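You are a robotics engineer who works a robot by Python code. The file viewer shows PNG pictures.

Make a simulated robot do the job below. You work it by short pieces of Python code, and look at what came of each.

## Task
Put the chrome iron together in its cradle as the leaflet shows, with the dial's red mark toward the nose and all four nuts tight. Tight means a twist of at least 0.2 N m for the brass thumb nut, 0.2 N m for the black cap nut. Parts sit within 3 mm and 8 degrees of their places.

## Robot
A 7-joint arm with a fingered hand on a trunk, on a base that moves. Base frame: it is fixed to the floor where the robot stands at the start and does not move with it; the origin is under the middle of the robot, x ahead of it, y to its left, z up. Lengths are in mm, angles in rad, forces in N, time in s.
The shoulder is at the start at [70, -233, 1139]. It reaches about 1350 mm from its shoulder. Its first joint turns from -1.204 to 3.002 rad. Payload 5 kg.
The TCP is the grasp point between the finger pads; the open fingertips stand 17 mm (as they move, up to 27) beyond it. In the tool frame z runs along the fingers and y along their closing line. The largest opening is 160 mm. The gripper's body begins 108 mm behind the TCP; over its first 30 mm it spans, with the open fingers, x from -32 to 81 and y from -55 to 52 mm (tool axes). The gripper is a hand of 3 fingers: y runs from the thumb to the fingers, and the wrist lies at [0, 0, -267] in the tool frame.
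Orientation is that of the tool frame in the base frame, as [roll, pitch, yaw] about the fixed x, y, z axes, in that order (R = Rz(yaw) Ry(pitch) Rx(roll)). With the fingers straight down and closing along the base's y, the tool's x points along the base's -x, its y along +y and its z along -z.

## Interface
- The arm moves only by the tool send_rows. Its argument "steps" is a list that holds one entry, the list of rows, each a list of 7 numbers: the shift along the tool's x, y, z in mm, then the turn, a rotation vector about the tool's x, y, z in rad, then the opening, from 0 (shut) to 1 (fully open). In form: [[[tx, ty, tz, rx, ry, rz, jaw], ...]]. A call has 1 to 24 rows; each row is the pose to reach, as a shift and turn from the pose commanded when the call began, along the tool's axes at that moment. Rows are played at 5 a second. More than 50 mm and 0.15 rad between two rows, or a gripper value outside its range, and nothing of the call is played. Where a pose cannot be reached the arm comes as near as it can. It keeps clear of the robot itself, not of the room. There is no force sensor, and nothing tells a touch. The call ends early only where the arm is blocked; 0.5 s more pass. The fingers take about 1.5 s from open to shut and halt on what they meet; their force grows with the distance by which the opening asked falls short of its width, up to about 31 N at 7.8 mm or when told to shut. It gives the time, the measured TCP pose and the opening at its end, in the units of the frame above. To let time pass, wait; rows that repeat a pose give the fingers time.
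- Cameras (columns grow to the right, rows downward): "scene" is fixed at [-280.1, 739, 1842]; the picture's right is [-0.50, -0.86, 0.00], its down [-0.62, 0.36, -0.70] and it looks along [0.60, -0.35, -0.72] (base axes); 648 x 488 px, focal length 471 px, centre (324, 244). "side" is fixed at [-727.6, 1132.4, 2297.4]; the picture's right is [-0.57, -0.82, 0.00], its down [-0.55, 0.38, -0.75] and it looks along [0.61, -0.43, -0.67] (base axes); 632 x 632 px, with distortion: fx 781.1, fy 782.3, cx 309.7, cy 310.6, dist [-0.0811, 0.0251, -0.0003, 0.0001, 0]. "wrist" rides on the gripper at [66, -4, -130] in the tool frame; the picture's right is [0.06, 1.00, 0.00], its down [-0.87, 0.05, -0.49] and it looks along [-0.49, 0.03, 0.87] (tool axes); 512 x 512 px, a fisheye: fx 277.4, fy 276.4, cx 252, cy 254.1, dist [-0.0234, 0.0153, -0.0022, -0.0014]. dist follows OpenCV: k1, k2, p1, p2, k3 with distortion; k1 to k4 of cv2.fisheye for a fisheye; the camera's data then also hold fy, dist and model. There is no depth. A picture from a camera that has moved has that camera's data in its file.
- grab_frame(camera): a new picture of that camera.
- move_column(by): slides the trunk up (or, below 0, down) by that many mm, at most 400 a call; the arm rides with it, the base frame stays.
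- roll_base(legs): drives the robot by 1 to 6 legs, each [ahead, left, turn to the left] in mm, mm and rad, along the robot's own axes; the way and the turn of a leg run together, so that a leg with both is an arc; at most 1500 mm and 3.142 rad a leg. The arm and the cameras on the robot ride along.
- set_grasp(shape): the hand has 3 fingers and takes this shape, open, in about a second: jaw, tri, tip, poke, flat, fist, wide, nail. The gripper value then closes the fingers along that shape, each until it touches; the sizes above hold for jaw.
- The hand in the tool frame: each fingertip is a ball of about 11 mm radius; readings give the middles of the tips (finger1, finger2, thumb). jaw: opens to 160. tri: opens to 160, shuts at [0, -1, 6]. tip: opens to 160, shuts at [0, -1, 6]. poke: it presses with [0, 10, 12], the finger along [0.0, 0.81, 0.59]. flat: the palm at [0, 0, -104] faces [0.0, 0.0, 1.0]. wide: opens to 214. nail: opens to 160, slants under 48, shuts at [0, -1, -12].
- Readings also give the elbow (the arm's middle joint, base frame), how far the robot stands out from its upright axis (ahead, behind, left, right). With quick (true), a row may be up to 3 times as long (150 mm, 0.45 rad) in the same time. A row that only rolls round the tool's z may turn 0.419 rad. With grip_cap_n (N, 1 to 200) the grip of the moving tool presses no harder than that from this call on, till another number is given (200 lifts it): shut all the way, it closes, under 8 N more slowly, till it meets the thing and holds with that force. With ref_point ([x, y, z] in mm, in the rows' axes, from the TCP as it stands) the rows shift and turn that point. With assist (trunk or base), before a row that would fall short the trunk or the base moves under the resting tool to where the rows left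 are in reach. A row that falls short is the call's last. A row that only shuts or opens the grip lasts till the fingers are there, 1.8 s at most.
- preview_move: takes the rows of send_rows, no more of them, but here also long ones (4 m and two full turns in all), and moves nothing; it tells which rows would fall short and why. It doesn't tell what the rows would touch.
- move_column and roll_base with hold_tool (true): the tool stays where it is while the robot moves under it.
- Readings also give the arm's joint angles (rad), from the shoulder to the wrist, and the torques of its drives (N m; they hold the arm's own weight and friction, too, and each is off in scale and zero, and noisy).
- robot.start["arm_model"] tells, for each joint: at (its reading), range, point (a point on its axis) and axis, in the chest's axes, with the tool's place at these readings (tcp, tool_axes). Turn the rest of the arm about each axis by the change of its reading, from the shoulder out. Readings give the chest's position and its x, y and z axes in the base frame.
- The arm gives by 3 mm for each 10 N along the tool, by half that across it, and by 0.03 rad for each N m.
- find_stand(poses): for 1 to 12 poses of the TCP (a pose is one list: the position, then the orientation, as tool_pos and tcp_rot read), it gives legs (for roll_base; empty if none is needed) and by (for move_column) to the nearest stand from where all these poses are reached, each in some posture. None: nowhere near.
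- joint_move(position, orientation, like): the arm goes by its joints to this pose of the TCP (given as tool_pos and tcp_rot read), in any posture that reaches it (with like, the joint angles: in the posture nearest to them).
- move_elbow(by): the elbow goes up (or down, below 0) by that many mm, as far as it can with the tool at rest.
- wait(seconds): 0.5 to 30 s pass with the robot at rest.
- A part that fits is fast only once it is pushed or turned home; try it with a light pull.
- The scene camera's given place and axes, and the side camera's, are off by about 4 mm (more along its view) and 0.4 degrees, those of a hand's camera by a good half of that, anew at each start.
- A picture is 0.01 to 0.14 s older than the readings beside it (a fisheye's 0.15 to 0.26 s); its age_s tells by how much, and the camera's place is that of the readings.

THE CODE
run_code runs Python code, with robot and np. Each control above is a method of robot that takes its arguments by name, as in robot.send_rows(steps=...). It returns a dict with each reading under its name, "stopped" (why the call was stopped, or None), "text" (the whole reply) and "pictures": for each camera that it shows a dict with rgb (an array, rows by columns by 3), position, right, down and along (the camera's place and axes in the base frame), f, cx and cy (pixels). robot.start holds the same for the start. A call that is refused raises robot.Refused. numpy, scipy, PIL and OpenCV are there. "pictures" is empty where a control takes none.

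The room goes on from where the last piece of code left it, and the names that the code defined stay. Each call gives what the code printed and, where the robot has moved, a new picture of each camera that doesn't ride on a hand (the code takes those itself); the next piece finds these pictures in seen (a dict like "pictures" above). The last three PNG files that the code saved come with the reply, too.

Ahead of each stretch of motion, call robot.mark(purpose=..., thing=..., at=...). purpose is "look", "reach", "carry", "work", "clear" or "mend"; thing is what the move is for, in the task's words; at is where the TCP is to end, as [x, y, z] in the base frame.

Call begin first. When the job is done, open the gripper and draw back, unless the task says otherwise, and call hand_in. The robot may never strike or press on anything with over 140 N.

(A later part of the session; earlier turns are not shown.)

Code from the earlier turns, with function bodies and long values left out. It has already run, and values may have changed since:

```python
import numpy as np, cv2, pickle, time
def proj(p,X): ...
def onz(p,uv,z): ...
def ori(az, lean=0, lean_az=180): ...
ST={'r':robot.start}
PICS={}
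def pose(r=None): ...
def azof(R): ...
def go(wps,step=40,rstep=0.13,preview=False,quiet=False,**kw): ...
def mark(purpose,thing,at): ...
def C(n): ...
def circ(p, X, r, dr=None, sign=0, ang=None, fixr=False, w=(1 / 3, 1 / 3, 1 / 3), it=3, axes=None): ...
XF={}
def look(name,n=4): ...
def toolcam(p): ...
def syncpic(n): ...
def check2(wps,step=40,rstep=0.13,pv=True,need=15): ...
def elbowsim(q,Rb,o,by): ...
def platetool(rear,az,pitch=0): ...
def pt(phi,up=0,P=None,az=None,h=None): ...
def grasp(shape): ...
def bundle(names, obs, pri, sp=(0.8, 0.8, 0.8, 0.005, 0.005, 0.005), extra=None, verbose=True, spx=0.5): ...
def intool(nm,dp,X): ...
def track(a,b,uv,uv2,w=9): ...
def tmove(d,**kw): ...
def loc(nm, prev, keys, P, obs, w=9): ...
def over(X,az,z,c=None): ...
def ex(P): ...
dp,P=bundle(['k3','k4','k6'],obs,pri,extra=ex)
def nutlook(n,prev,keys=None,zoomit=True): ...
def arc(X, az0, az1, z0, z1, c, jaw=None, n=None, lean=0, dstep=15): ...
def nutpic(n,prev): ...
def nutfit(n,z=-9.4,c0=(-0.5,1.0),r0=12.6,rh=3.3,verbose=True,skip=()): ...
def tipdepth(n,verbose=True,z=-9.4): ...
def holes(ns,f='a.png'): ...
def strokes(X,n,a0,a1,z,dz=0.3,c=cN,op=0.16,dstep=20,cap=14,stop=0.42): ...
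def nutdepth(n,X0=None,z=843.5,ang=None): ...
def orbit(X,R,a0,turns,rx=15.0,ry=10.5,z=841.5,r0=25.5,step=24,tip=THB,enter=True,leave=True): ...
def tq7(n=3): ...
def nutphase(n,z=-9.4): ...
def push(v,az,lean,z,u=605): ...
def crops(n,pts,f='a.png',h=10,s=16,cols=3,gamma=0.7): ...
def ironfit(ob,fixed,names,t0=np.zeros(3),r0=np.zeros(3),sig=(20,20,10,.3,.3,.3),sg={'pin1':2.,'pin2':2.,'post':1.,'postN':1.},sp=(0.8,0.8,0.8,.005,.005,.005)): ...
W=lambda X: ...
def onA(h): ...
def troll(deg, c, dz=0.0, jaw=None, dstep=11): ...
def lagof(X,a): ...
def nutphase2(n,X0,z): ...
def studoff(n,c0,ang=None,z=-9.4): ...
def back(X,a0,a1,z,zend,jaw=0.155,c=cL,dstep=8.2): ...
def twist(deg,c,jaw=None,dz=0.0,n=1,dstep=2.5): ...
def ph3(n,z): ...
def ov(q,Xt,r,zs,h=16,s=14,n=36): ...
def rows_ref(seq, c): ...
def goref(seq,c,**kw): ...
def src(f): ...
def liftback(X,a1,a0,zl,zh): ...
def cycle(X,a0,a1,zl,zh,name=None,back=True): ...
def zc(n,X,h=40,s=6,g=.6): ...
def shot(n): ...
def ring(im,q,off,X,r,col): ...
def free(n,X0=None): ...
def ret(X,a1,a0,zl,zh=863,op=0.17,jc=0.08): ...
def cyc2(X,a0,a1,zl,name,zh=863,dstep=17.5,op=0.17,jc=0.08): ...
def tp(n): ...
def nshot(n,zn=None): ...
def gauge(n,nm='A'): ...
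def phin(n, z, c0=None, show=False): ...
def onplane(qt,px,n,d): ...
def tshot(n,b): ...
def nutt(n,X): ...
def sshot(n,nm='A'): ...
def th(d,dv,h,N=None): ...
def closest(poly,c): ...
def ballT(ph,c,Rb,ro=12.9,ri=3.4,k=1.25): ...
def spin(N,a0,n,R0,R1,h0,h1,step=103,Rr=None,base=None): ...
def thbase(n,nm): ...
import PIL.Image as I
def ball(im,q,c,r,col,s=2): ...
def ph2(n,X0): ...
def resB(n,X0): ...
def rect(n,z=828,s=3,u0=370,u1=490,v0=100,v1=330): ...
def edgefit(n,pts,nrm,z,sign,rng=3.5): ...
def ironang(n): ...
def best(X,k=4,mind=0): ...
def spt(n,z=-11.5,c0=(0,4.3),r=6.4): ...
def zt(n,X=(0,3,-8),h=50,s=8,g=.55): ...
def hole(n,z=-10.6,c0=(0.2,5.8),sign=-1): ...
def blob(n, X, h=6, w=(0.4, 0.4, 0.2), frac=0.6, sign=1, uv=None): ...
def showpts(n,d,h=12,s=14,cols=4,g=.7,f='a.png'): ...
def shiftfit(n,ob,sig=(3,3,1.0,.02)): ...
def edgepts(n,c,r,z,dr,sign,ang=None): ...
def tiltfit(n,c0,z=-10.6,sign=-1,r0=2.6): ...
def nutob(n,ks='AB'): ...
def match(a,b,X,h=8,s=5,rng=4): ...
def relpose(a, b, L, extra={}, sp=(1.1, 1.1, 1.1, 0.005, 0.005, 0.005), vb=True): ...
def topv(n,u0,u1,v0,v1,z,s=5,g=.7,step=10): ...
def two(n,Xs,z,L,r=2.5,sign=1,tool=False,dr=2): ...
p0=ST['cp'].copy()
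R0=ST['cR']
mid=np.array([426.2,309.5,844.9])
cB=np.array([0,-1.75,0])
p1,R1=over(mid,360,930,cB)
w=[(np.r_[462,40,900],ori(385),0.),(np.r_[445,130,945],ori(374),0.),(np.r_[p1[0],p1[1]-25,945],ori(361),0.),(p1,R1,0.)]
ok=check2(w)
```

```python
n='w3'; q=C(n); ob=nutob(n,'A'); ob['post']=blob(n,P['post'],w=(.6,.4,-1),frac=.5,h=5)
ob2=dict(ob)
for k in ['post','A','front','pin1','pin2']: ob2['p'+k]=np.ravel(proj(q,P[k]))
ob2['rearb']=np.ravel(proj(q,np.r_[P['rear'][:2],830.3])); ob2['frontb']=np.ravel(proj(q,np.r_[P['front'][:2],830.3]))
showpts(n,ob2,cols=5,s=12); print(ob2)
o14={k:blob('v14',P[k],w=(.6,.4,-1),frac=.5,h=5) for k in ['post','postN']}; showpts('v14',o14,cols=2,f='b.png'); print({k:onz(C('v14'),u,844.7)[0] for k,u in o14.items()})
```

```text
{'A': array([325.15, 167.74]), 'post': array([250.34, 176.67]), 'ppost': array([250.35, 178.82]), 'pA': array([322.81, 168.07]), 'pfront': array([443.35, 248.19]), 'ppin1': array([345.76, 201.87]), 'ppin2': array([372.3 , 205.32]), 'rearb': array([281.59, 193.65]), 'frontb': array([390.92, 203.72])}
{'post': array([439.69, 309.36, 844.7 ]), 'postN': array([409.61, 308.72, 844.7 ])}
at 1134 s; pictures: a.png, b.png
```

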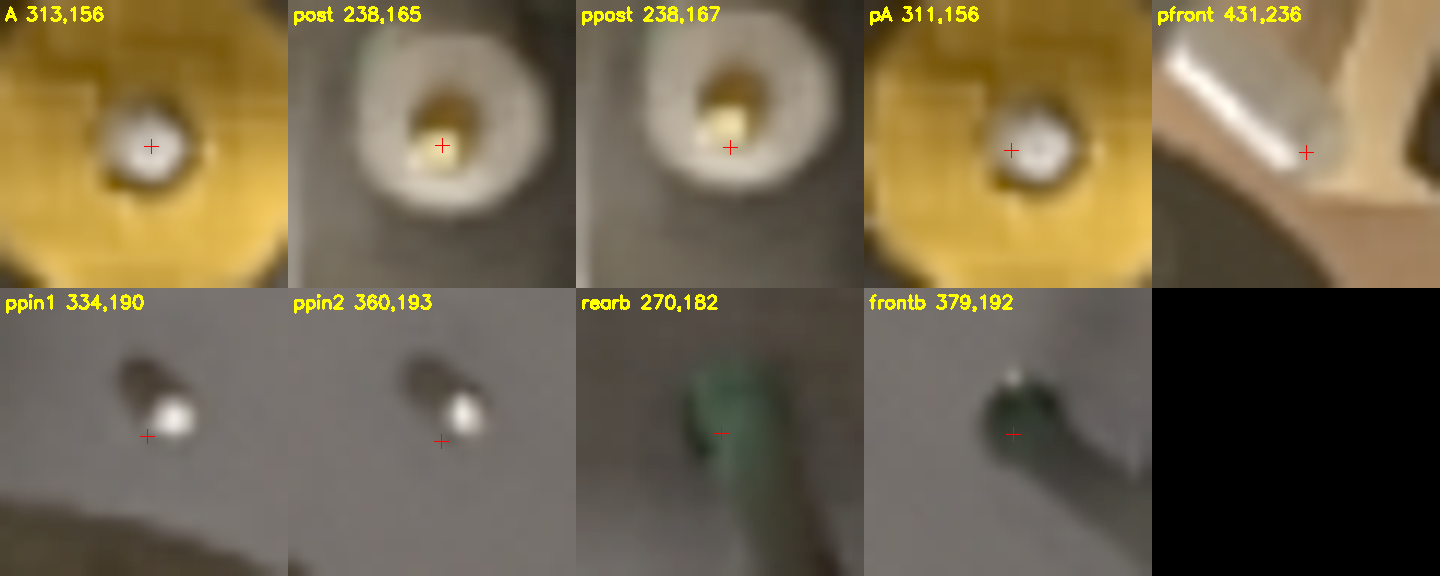

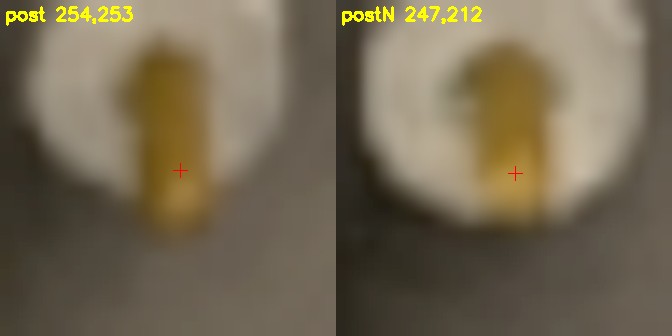

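```python
syncpic('w3'); p0=ST['cp'].copy(); R0=ST['cR']; Rv=ori(360)
go([(p0+[0,-.3,-10],Rv,0.),(p0+[0,-.3,-22],Rv,0.),(p0+[0,-.3,-51],Rv,0.,15)],quiet=True)
look('w4',3); print(pose()[0],pose()[0]-ST['cp'],azof(pose()[1]),ST['r']['fingertips'],ST['r']['joint torques'])
H,Hs=two('w4',[(-16,-1.7),(16,-1.8)],-12.6,32,tool=True,dr=2)
im=cv2.resize(PICS['w4']['rgb'].astype(np.uint8),(1024,1024),interpolation=cv2.INTER_CUBIC); I.fromarray((255*(im/255.)**.8).astype(np.uint8)).save('w4.png')
I.fromarray(zt('w4',X=(18,8,0),h=60,s=8)).save('a.png')
```

```text
[427.06 306.29 879.3 ] [-0.42 -1.9   0.7 ] 359.99943841984043 [[15.1, 15.2, -11.8], [-14.5, 15.1, -12.0], [0.2, -20.3, -13.0]] [20.67, 37.4, 9.39, -2.69, 0.02, -0.13, 0.2]
w4 holes [[-15.71, -1.61, -12.6], [16.39, -1.71, -12.6]] r [np.float64(2.51), np.float64(2.64)] d 32.10 scaled [[-15.44, -1.61, -12.98], [16.56, -1.72, -12.98]] ang -0.20
at 1136 s; pictures: scene, side, w4.png, a.png
```

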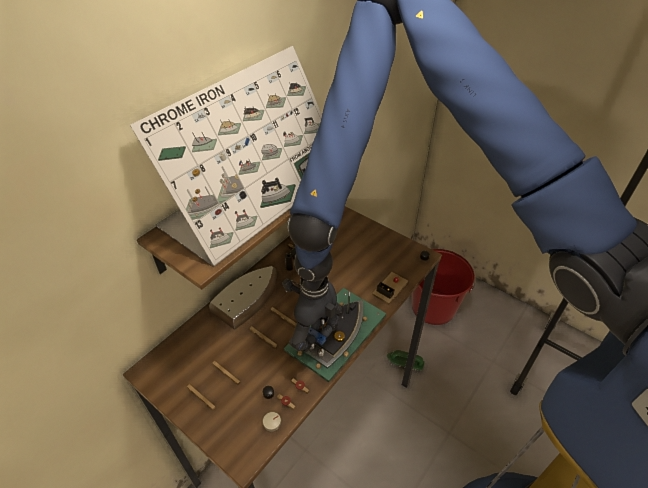

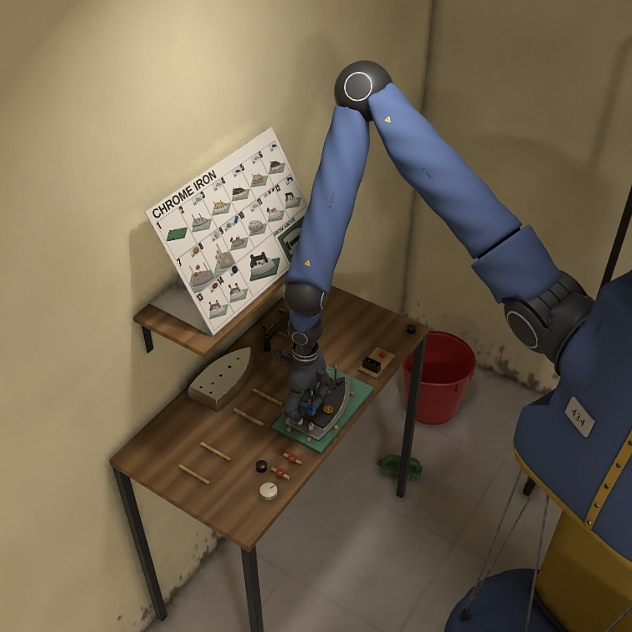

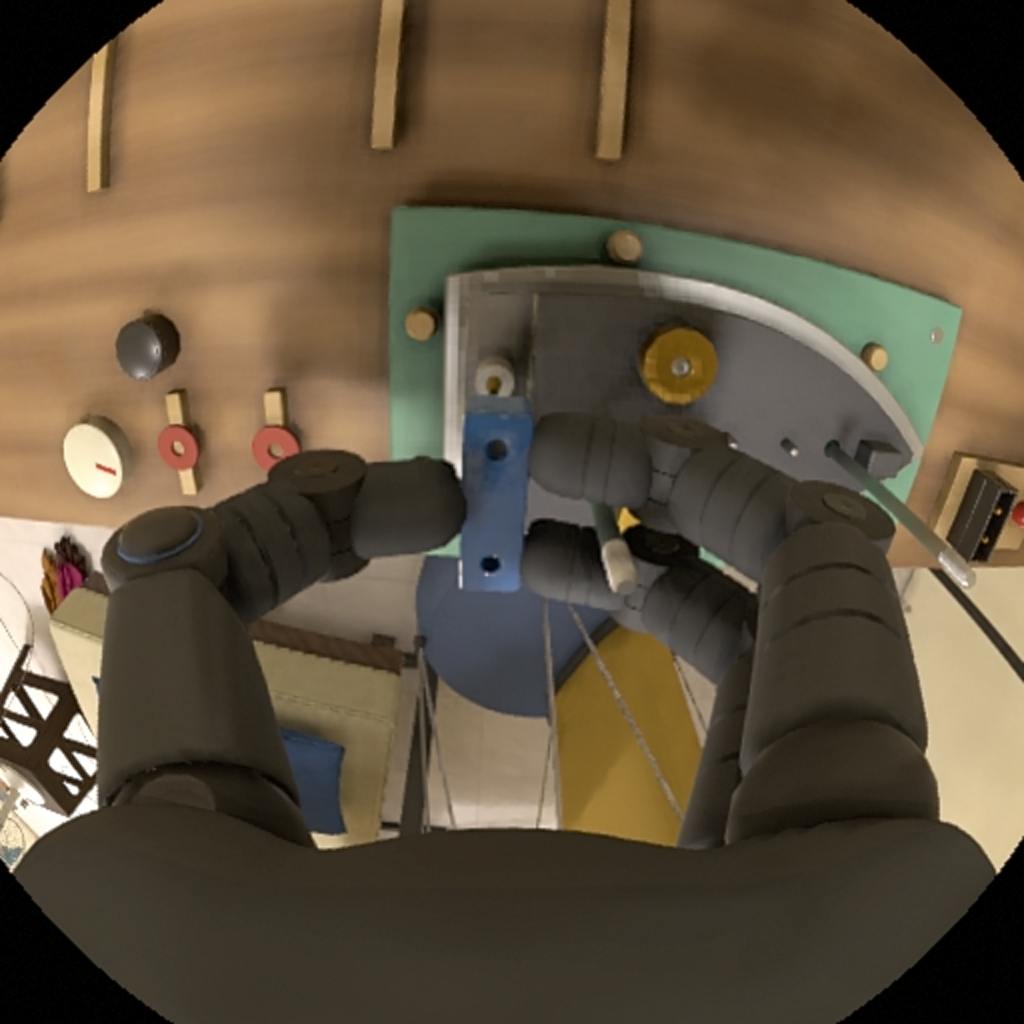

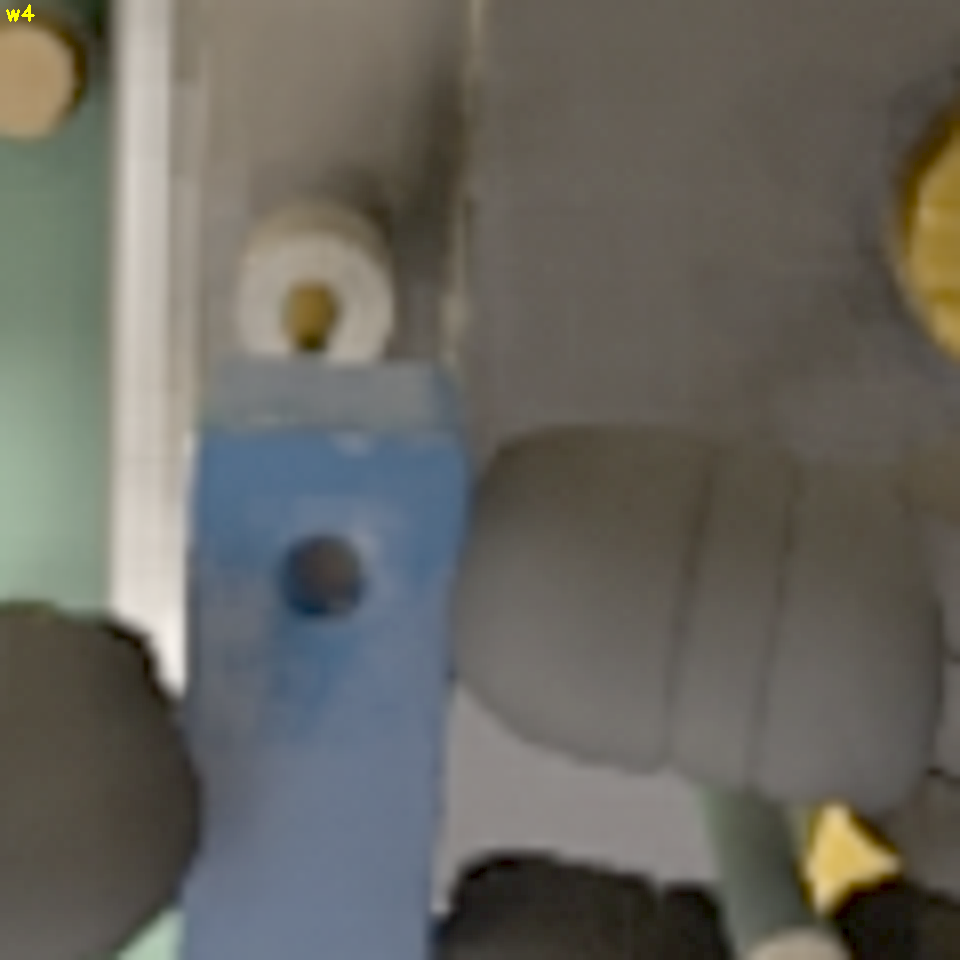

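```python
qt=toolcam(PICS['w4']); u=np.ravel(proj(qt,np.array([18,8,0.]))); x0,y0=int(round(u[0]))-60,int(round(u[1]))-60
uv4=np.array([x0+311.5/8-.5,y0+329/8-.5]); print(uv4,onz(C('w4'),uv4,844.7)[0])
sp4=circ(C('w4'),[443,309.5,833.5],6.4,dr=2.5,sign=-1,it=6,ang=np.radians(np.arange(-130,130,4)) if False else None); print(sp4[:2])
a,b=onz(C('v14'),[266.07,267.1],844.7)[0],onz(C('v14'),[259.3,224.5],844.7)[0]; print(a,b,np.degrees(np.arctan2(*(a-b)[1::-1])))
print([circ(C('v14'),np.r_[X[:2],833.5],6.4,dr=2.5,sign=-1,it=6)[:2] for X in (a,b)])
pf3=onz(C('w3'),[249.7,177.3],844.7)[0]; print('w3 post',pf3)
LM=[XF['pegRF'],XF['pegSF'],XF['pegNF'],XF['scrF'],np.r_[456,250,841.7,14],[471,296,830,6],[474,327,820,6],[498.7,349,810,6],[498.7,99,810,6],[451,458,812,16],[393.4,430.5,807,12]]
f=relpose('w3','w4',LM); print(f(pf3)); p,R=tp('w4'); print(R.T@(onz(C('w4'),uv4,844.7)[0]-p))
```

```text
[246.44 193.62] [444.06 309.35 844.7 ]
(array([442.4 , 309.19, 833.5 ]), np.float64(6.3072577961521645))
[441.55 308.93 844.7 ] [410.02 308.65 844.7 ] 0.5013804089824482
[(array([441.15, 308.73, 833.5 ]), np.float64(6.594147728621623)), (array([410.07, 308.44, 833.5 ]), np.float64(6.59292796548538))]
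w3 post [443.22 310.01 844.7 ]
dp [ 0.73 -0.45  0.2 ] [0.22 0.2  0.01] res [[0.4, -0.3], [-0.1, -0.4], [-0.0, 0.2], [-0.2, -0.1], [0.1, 0.1], [-0.1, -0.2], [0.1, -0.4], [-0.2, 0.5], [0.0, 0.2], [-0.1, -0.0], [0.1, 0.5]] [0.98, 0.85, 0.97, 0.79, 0.73, 0.92, 0.98, 0.97, 0.99, 0.97, 0.96]
[15.51 -4.05 34.78]
[16.96 -3.08 34.62]
at 1136 s; pictures: none, as the robot has not moved
```

```python
pf4=onz(C('w4'),uv4+[0,1.0],844.7)[0]; syncpic('w4'); p0=ST['cp'].copy(); R0=ST['cR']; d=R0.T@(pf4-p0)-[16.45,-1.9,-0.8+3]; print(pf4,d)
go([(p0+R0@(d*[1,1,.5]),R0,0.),(p0+R0@(d*[1,1,.85]),R0,0.),(p0+R0@d,R0,0.)],quiet=True)
look('w5',3); print(pose()[0],pose()[0]-ST['cp'],ST['r']['fingertips'],ST['r']['joint torques'])
H,Hs=two('w5',[(-16,-1.7),(16,-1.8)],-12.6,32,tool=True,dr=2)
f=relpose('w4','w5',LM); print(f(pf4))
I.fromarray(zt('w5',X=(18,8,0),h=60,s=8)).save('a.png')
```

```text
[443.41 309.32 844.7 ] [-0.14 -1.14 32.41]
[427.05 307.37 846.6 ] [ 0.1  -0.05 -0.28] [[15.1, 15.2, -11.8], [-14.5, 15.1, -12.0], [0.2, -20.3, -13.0]] [21.19, 36.71, 9.46, -1.21, 0.01, -0.14, 0.24]
w5 holes [[-15.7, -1.59, -12.6], [16.35, -1.7, -12.6]] r [np.float64(2.53), np.float64(2.7)] d 32.05 scaled [[-15.58, -1.59, -12.77], [16.42, -1.7, -12.77]] ang -0.20
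dp [-0.54  1.06  1.48] [-0.    0.04 -0.02] res [[0.1, -0.0], [-0.3, -0.1], [-0.1, 0.2], [0.2, 0.1], [-0.1, -0.2], [0.1, 0.3], [0.1, -0.9], [-0.0, 0.0], [-0.1, 0.5]] [0.99, 0.89, 0.98, 0.93, 0.73, 0.98, 0.98, 0.99, 0.98]
[16.9  -0.9   3.39]
at 1138 s; pictures: scene, side, a.png
```

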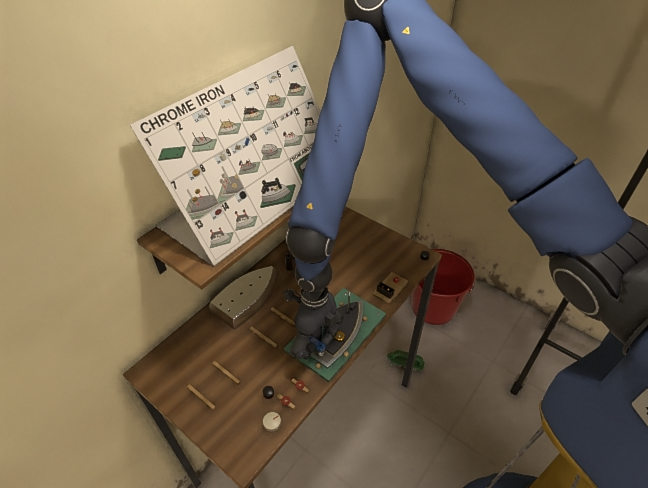

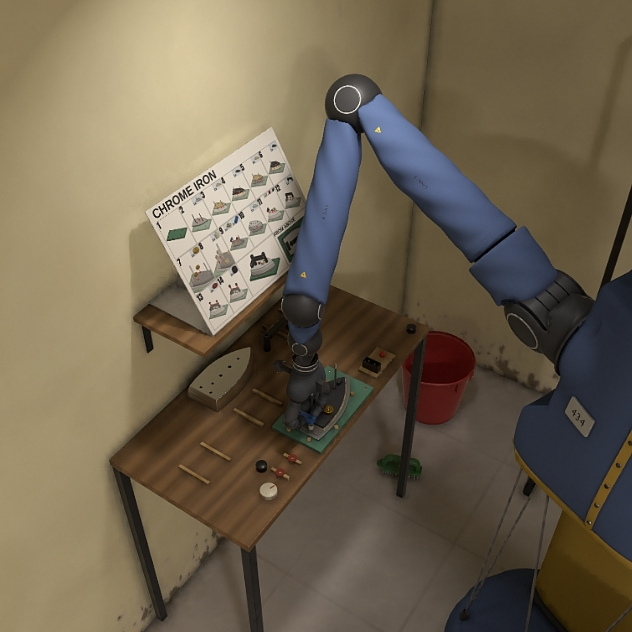

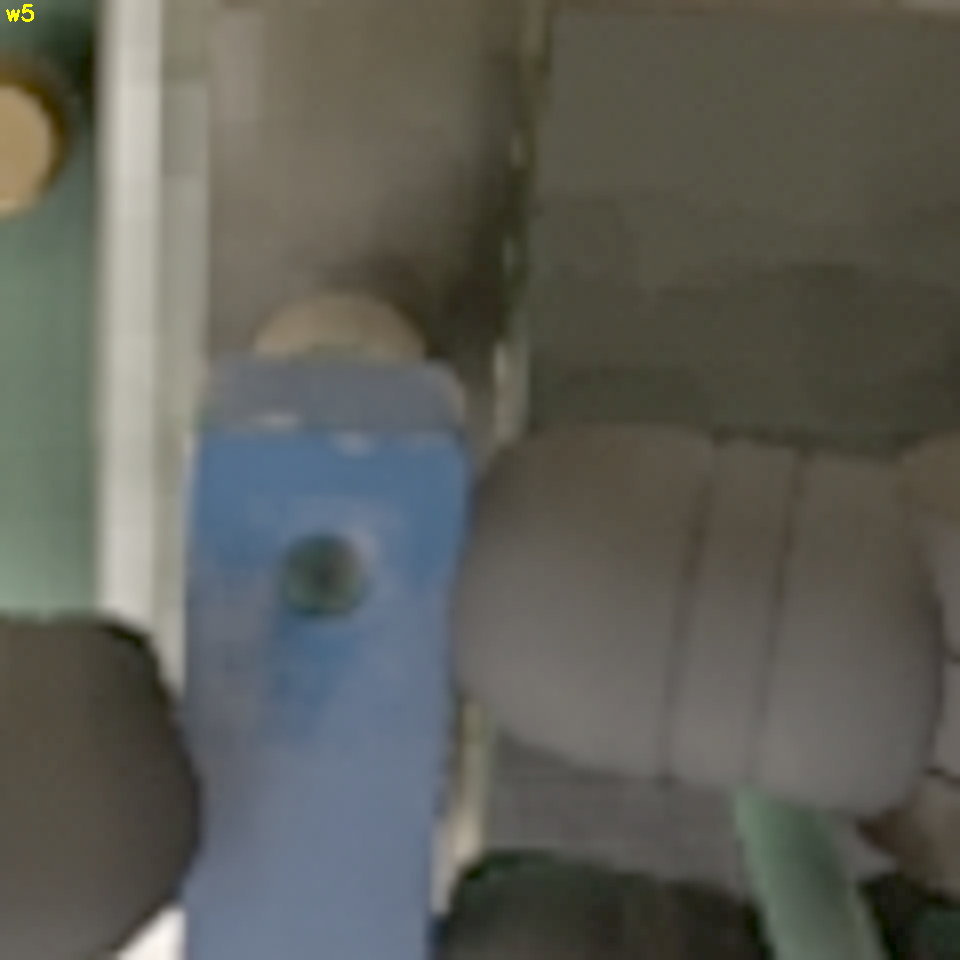

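```python
R1=ST['cR']; p1=ST['cp'].copy()
go([(p1+R1@[0.4,0.9,1.5],R1,0.),(p1+R1@[0.4,0.85,4.5],R1,0.),(p1+R1@[0.4,0.85,7.5],R1,0.),(p1+R1@[0.4,0.85,10],R1,0.)],quiet=True)
look('w6',2); print(pose()[0],pose()[0]-ST['cp'],ST['r']['fingertips'],ST['r']['joint torques'])
H,Hs=two('w6',[(-16,-1.7),(16,-1.8)],-12.6,32,tool=True,dr=2)
I.fromarray(np.hstack([zt(n,X=(0,0,-8),h=62,s=6) for n in ['w5','w6']])).save('a.png')
```

```text
[427.44 307.54 837.5 ] [0.07 0.98 0.61] [[14.5, 12.9, -11.3], [-15.6, 13.1, -12.0], [0.5, -17.6, -13.0]] [20.6, 36.62, 9.75, -1.63, 0.24, -0.48, 0.17]
w6 holes [[-14.11, -2.03, -12.6], [16.54, -2.17, -12.6]] r [np.float64(2.47), np.float64(1.87)] d 30.65 scaled [[-17.7, -1.98, -7.43], [14.3, -2.13, -7.43]] ang -0.28
at 1139 s; pictures: scene, side, a.png
```

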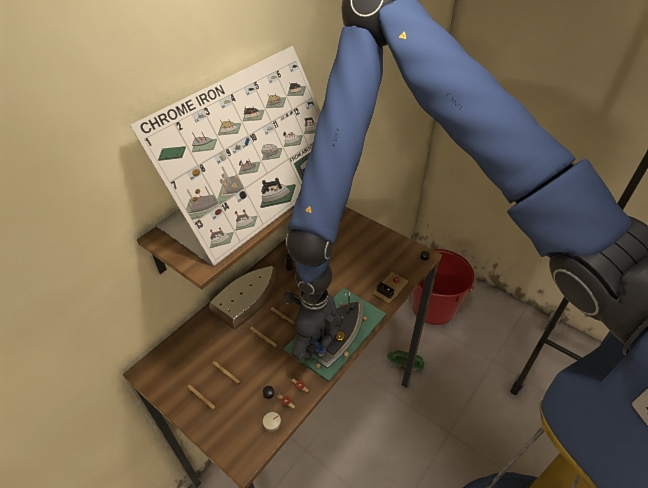

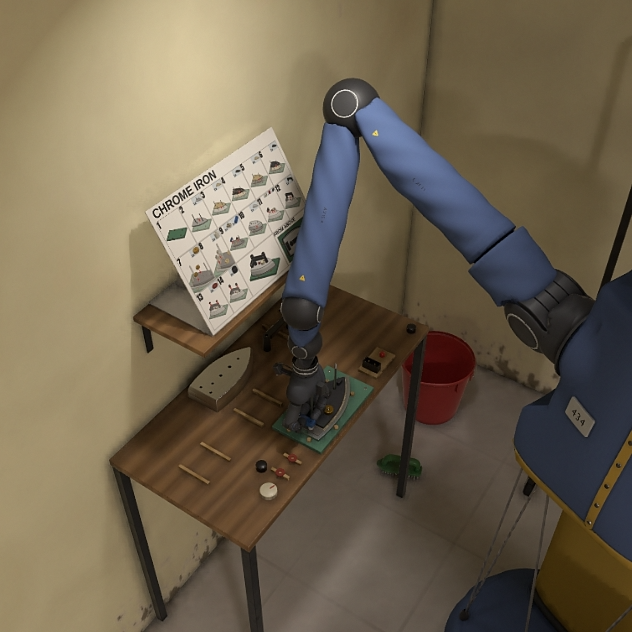

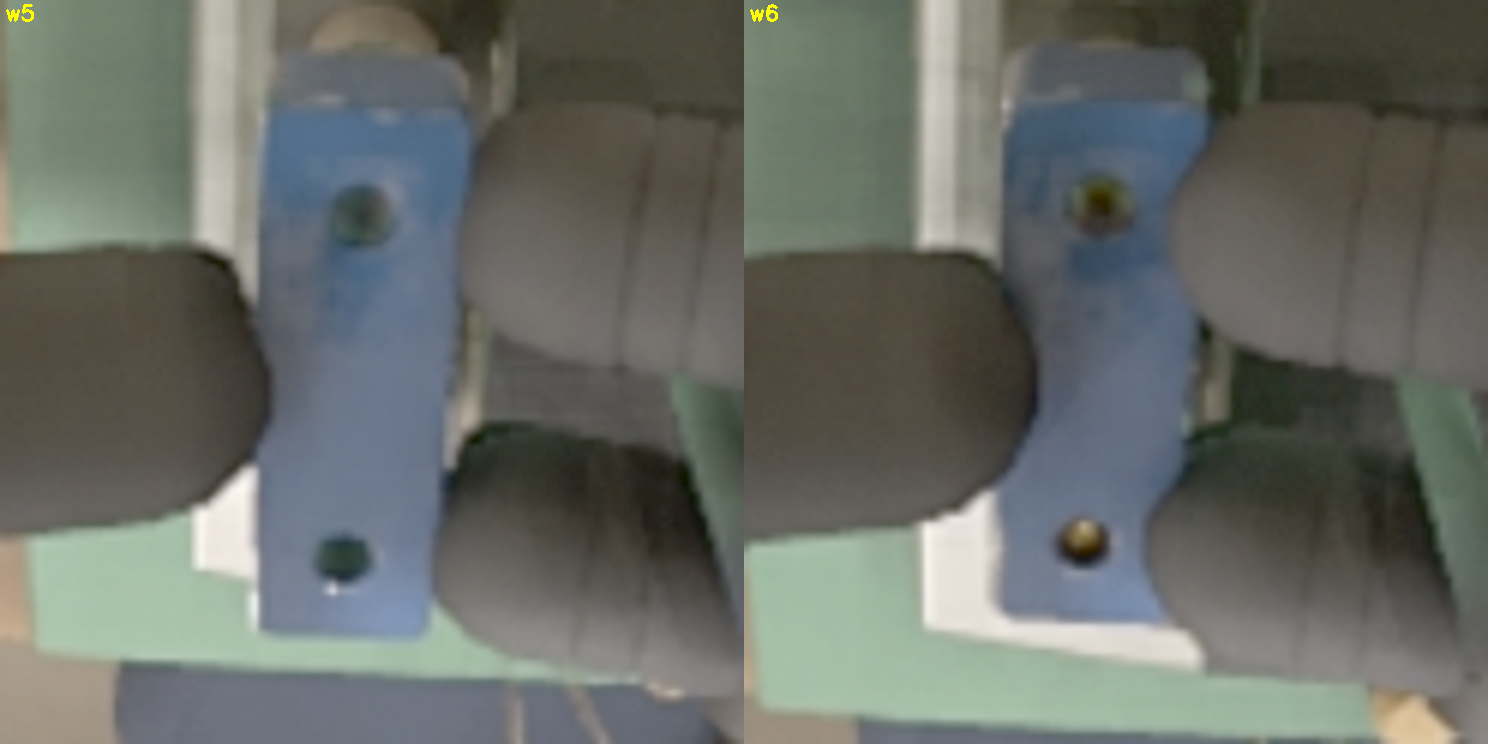

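```python
mark('clear','blue block',ST['cp']+[0,0,105])
go([(ST['cp']+[0,0,1.5],None,0.15)],quiet=True)
look('w7',2); print(ST['r']['fingertips'])
go([(ST['cp']+[0,0,15],None,0.17),(ST['cp']+[0,0,105],None,0.22,25)],quiet=True)
look('w8',3); print(pose()[0])
I.fromarray(zt('w7',X=(0,0,-8),h=62,s=6)).save('a.png')
im=cv2.resize(PICS['w8']['rgb'].astype(np.uint8),(1024,1024),interpolation=cv2.INTER_CUBIC); I.fromarray((255*(im/255.)**.8).astype(np.uint8)).save('w8.png')
p,R=tp('w7'); o=two('w7',[(-16,-1.7),(16,-1.8)],-6,32,tool=True,dr=2.5,sign=0)[1]; print(p+o@R.T)
print(ph2('w8',P['A']),ph2('w8',P['B']),ironang('w8'))
```

```text
[[14.3, 22.9, -12.5], [-14.8, 22.0, -12.3], [0.1, -23.6, -13.2]]
[427.59 305.98 943.6 ]
w7 holes [[-18.04, -2.08, -6.0], [14.89, -2.26, -6.0]] r [np.float64(2.58), np.float64(2.81)] d 32.93 scaled [[-15.63, -2.1, -9.49], [16.37, -2.29, -9.49]] ang -0.33
[[410.73 309.1  847.47]
 [442.73 309.28 847.51]]
 20.6(180)    -       (np.float64(295.69672303982), np.float64(0.10499303995034007), np.int64(46))
at 1143 s; pictures: scene, side, a.png, w8.png
```

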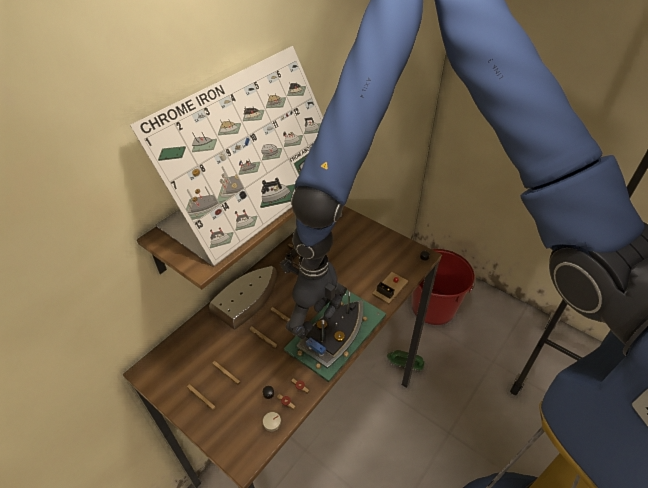

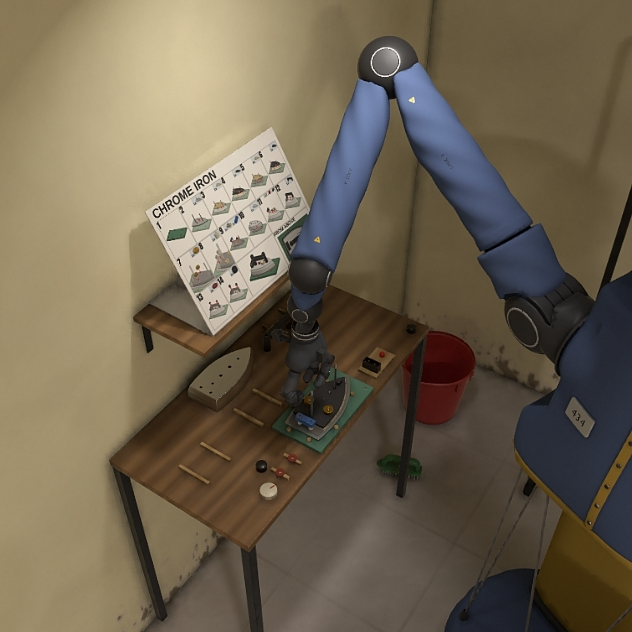

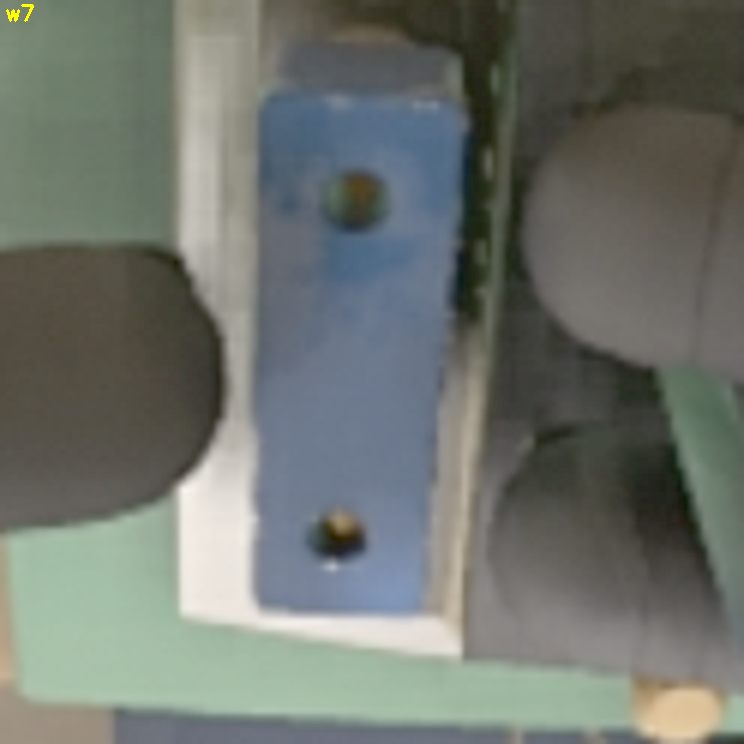

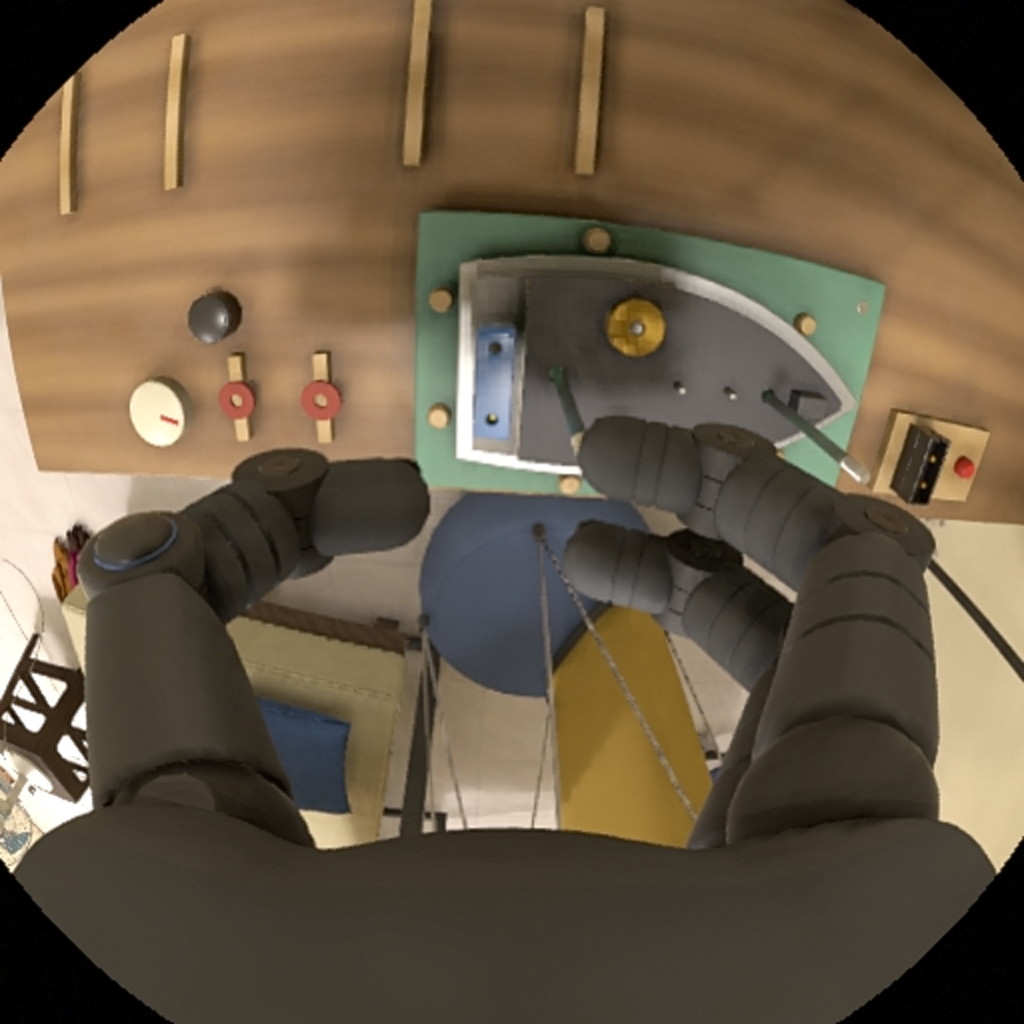

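```python
for n in ['u3','v4','v5','v7','v12','v13','v14','w3','w4','w5','w6','w7','w8']: print(n,tp(n)[0].round(0),ph2(n,P['A']),ph2(n,P['B']))
I.fromarray(np.vstack([np.hstack([topv(n,438,474,233,269,841.7,10,g=.8) for n in r]) for r in [('u3','v14','w3','w4'),('w5','w6','w7','w8')]])).save('a.png')
```

```text
u3 [403. 252. 870.]  12.9(180)   7.2(180)
v4 [437. 329. 852.]  14.6(162)   8.8(180)
v5 [446. 302. 851.]    -         8.6(180)
v7 [445. 301. 840.]    -         8.3(180)
v12 [410. 302. 850.]  16.3(180)    -      
v13 [410. 303. 839.]  15.2(180)    -      
v14 [408. 303. 872.]  15.5(171)    -      
w3 [427. 308. 930.]  12.9(180)    -      
w4 [427. 306. 879.]  13.1(180)    -      
w5 [427. 307. 847.]  14.5(145)    -      
w6 [427. 308. 838.]    -          -      
w7 [426. 307. 838.]    -          -      
w8 [428. 306. 944.]  20.6(180)    -
at 1143 s; pictures: a.png
```

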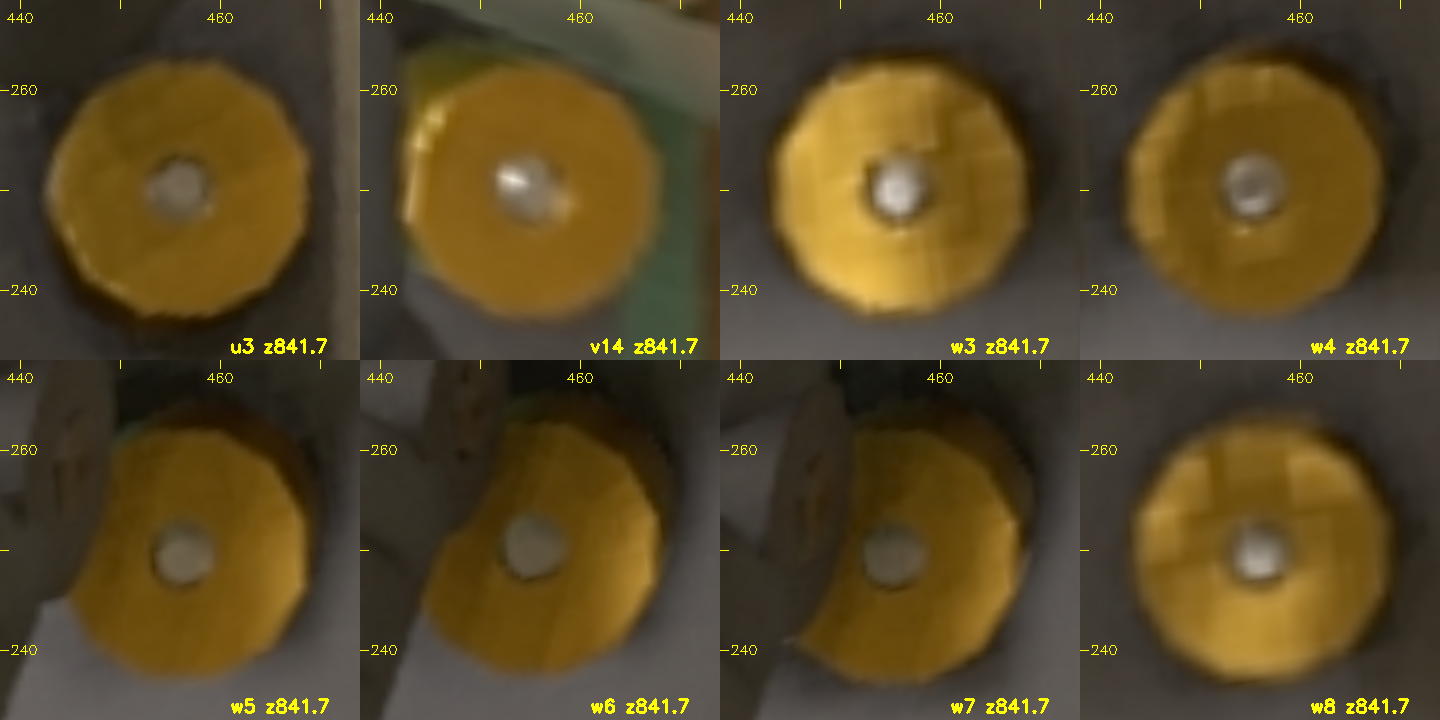

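```python
for n in ['w5','w6','w7']: nutphase2(n,P['A'],841.5)
# spacer top height from post protrusion in v14, v7
for n in ['v7','v14','w4']:
    q=C(n); print(n,q['position'].round(1))
def prot(n,uvtip,X0):
    q=C(n); T=onz(q,uvtip,844.7)[0]; X,r,e=circ(q,np.r_[X0[:2],834],6.4,dr=2.5,sign=-1,it=6); c=q['position']; k=(X-c)[:2]/(c[2]-834); dz=((X-T)[:2]@k)/(k@k); print(n,'tip',T.round(1),'spacer',X.round(1),'r %.2f'%r,'-> top z %.1f'%(834+dz))
prot('v14',[266.07,267.1],[441.3,308.8]); prot('v14',[259.3,224.5],[410,308.5]); prot('w4',uv4+[0,1],[442.5,309.2])
for n,z in [('w8',847),('w8',845)]: two(n,[(411,309.3),(443,309.3)],z,32,dr=2,sign=1)
I.fromarray(np.hstack([topv(n,395,460,290,330,847,11,g=.6) for n in ['w7','w8']])).save('a.png')
I.fromarray(np.hstack([zt('w7',X=(16,-2,-8),h=25,s=14,g=.5),zt('w7',X=(-16,-2,-8),h=25,s=14,g=.5)])).save('b.png')
```

```text
w5 centre [456.21 249.61] apothem 12.37 world vertex 14.5 145
w6 centre [455.19 250.13] apothem 12.47 world vertex 13.4 130
w7 centre [455.14 249.35] apothem 12.52 world vertex 13.4 128
v7 [382.  276.8 969.7]
v14 [ 341.7  313.5 1001.7]
w4 [ 494.   309.5 1009. ]
v14 tip [441.6 308.9 844.7] spacer [440.8 308.7 834. ] r 6.57 -> top z 832.8
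v14 tip [410.  308.7 844.7] spacer [409.9 308.5 834. ] r 6.57 -> top z 833.7
w4 tip [443.4 309.3 844.7] spacer [442.5 309.2 834. ] r 6.29 -> top z 836.9
w8 holes [[411.65, 308.97, 847.0], [443.23, 309.39, 847.0]] r [np.float64(2.77), np.float64(2.86)] d 31.58 scaled [[410.55, 308.97, 843.99], [442.54, 309.4, 843.99]] ang 0.77
w8 holes [[410.92, 308.97, 845.0], [442.77, 309.4, 845.0]] r [np.float64(2.79), np.float64(2.88)] d 31.86 scaled [[410.55, 308.97, 843.98], [442.54, 309.4, 843.98]] ang 0.77
at 1143 s; pictures: a.png, b.png
```

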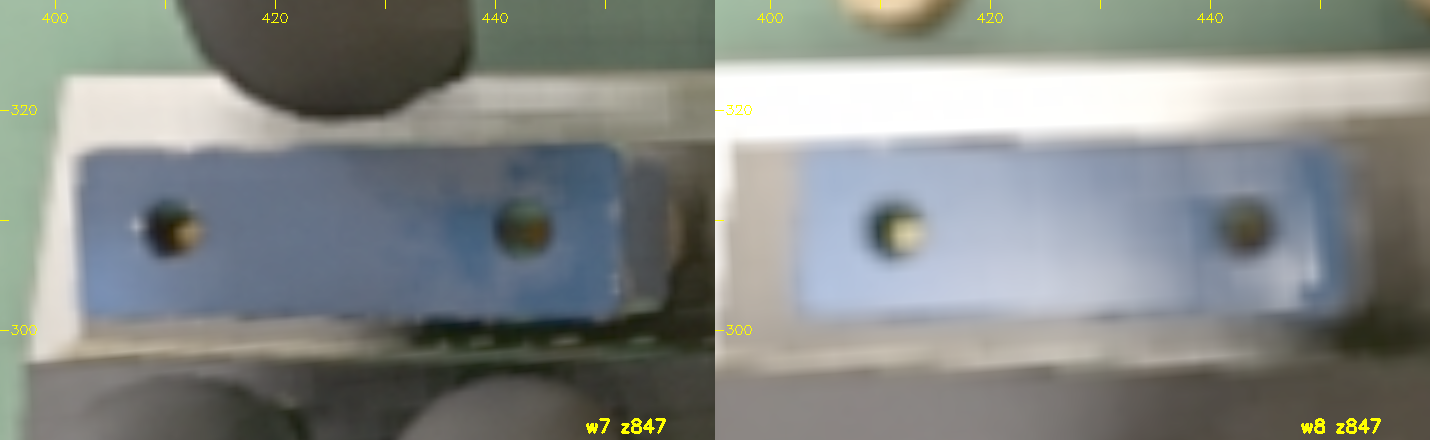

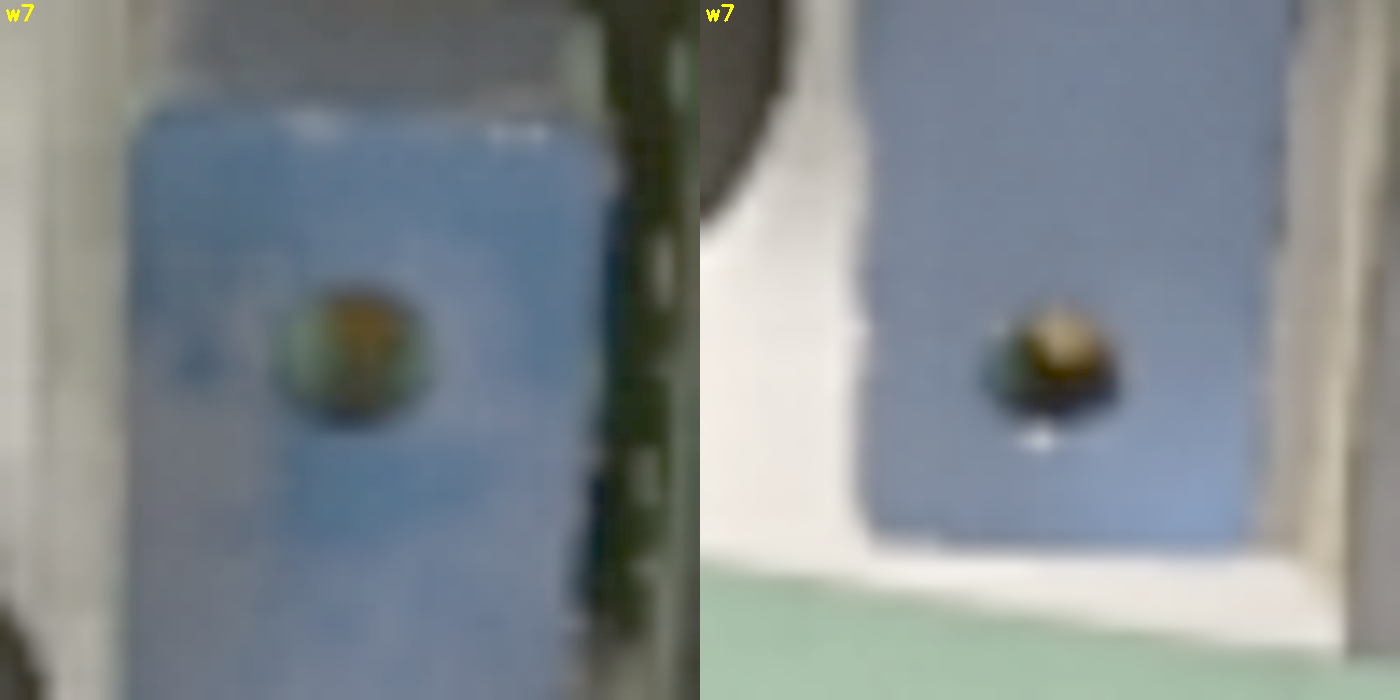

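```python
syncpic('w8'); TM=np.array([709,-143.2,812.])
p1,R1=over(TM,158,855,np.array([0.5,0,0]))
w=[(np.r_[435,150,945],ori(325),.24),(np.r_[450,-20,925],ori(270),.24),(np.r_[490,-125,900],ori(225),.24),(np.r_[600,-145,880],ori(185),.24),(np.r_[690,-144,865],ori(162),.24),(p1,R1,.24)]
ok=check2(w+[(p1-[0,0,55],R1,.24)],rstep=.145)
```

```text
sim q [ 0.61  2.02 -1.66  1.53 -0.58  0.4   1.24] elb [ 398. -182. 1464.] err 0.0 {'wall': 11, 'shelf': 32, 'leaflet': 70} margin 0.13 j4
   NOT CLEAR
at 1143 s; pictures: none, as the robot has not moved
```

```python
I.fromarray(np.vstack([np.hstack([topv(n,660,820,-220,-90,799.5,3,g=.7,step=20) for n in r]) for r in [('k24','k25','k27'),('A3','h7','h1')]])).save('a.png')
print([ (n,C(n)['position'].round(0)) for n in ['k24','k25','k27','A3','h7','h1']])
```

```text
[('k24', array([ 562., -120.,  963.])), ('k25', array([ 586., -167.,  929.])), ('k27', array([ 620., -187.,  947.])), ('A3', array([ 489., -114.,  946.])), ('h7', array([ 570., -253.,  937.])), ('h1', array([537.,  -9., 953.]))]
at 1143 s; pictures: a.png
```

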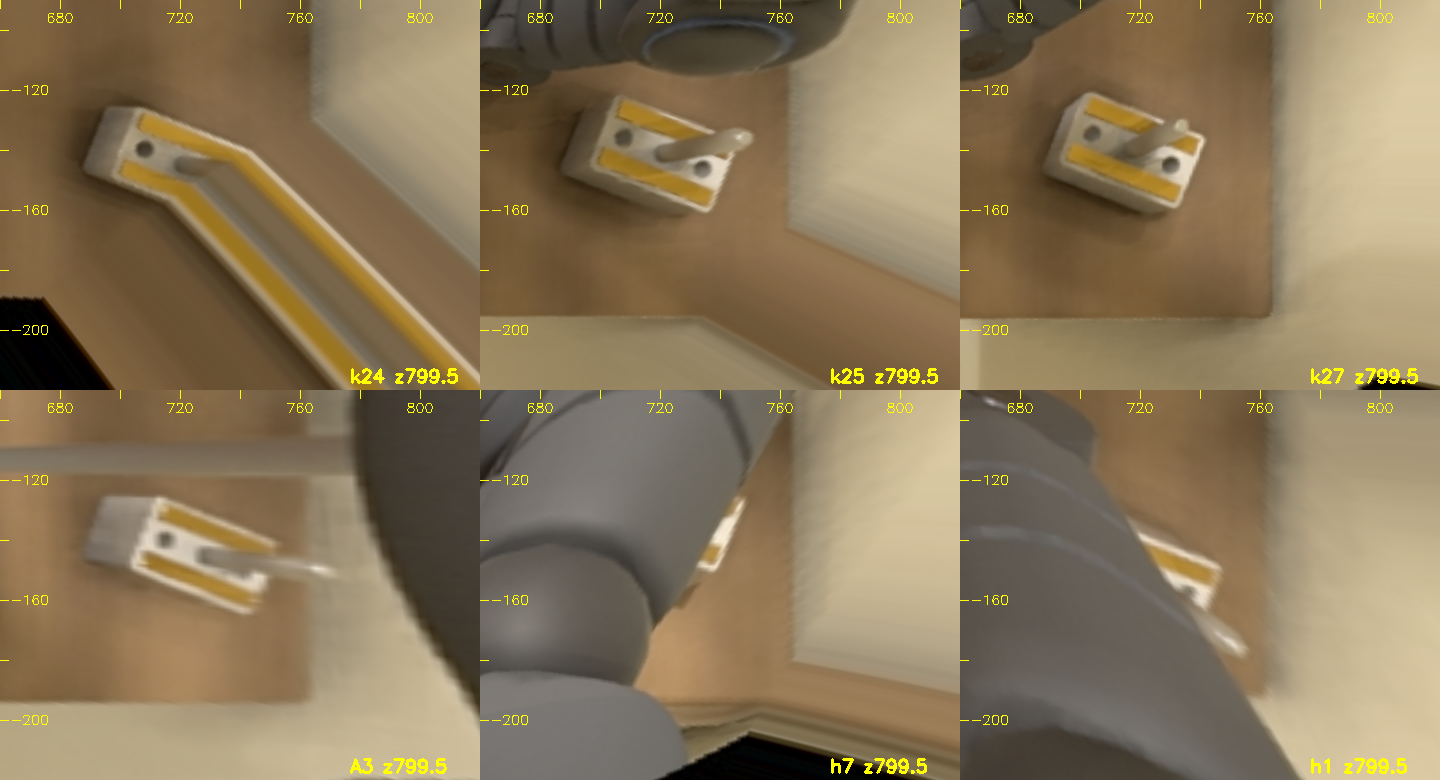

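```python
R1=ori(158,3,158); p1=np.r_[TM[:2],855]-R1@[0.5,0,0]+[-2,1,0]
w=[(np.r_[435,150,945],ori(325),.24),(np.r_[450,-20,925],ori(270),.24),(np.r_[490,-125,900],ori(225),.24),(np.r_[600,-145,880],ori(185,2,170),.24),(np.r_[685,-143,865],ori(162,3,160),.24),(p1,R1,.24)]
ok=check2(w+[(p1-[-2,1,55],R1,.24)],rstep=.145,need=12)
if ok:
    mark('reach','thermostat',np.r_[TM[:2],800])
    go(w,quiet=True,rstep=.145)
    look('x0',3); print(pose()[0]-ST['cp'],azof(pose()[1]),ST['r']['fingertips'],ST['r']['joint angles'])
    im=cv2.resize(PICS['x0']['rgb'].astype(np.uint8),(1024,1024),interpolation=cv2.INTER_CUBIC); I.fromarray((255*(im/255.)**.8).astype(np.uint8)).save('x0.png')
```

```text
sim q [ 0.62  2.04 -1.67  1.57 -0.56  0.33  1.26] elb [ 392. -187. 1470.] err 0.0 {'wall': 18, 'shelf': 30, 'leaflet': 66} margin 0.13 j4
29 rows: every row is in reach
[0.94 1.8  0.27] 158.13578987594767 [[15.3, 29.4, -10.7], [-15.1, 29.0, -10.0], [0.2, -30.6, -13.5]] [0.592, 2.114, -1.581, 1.611, -0.625, 0.36, 1.248]
at 1150 s; pictures: scene, side, x0.png
```

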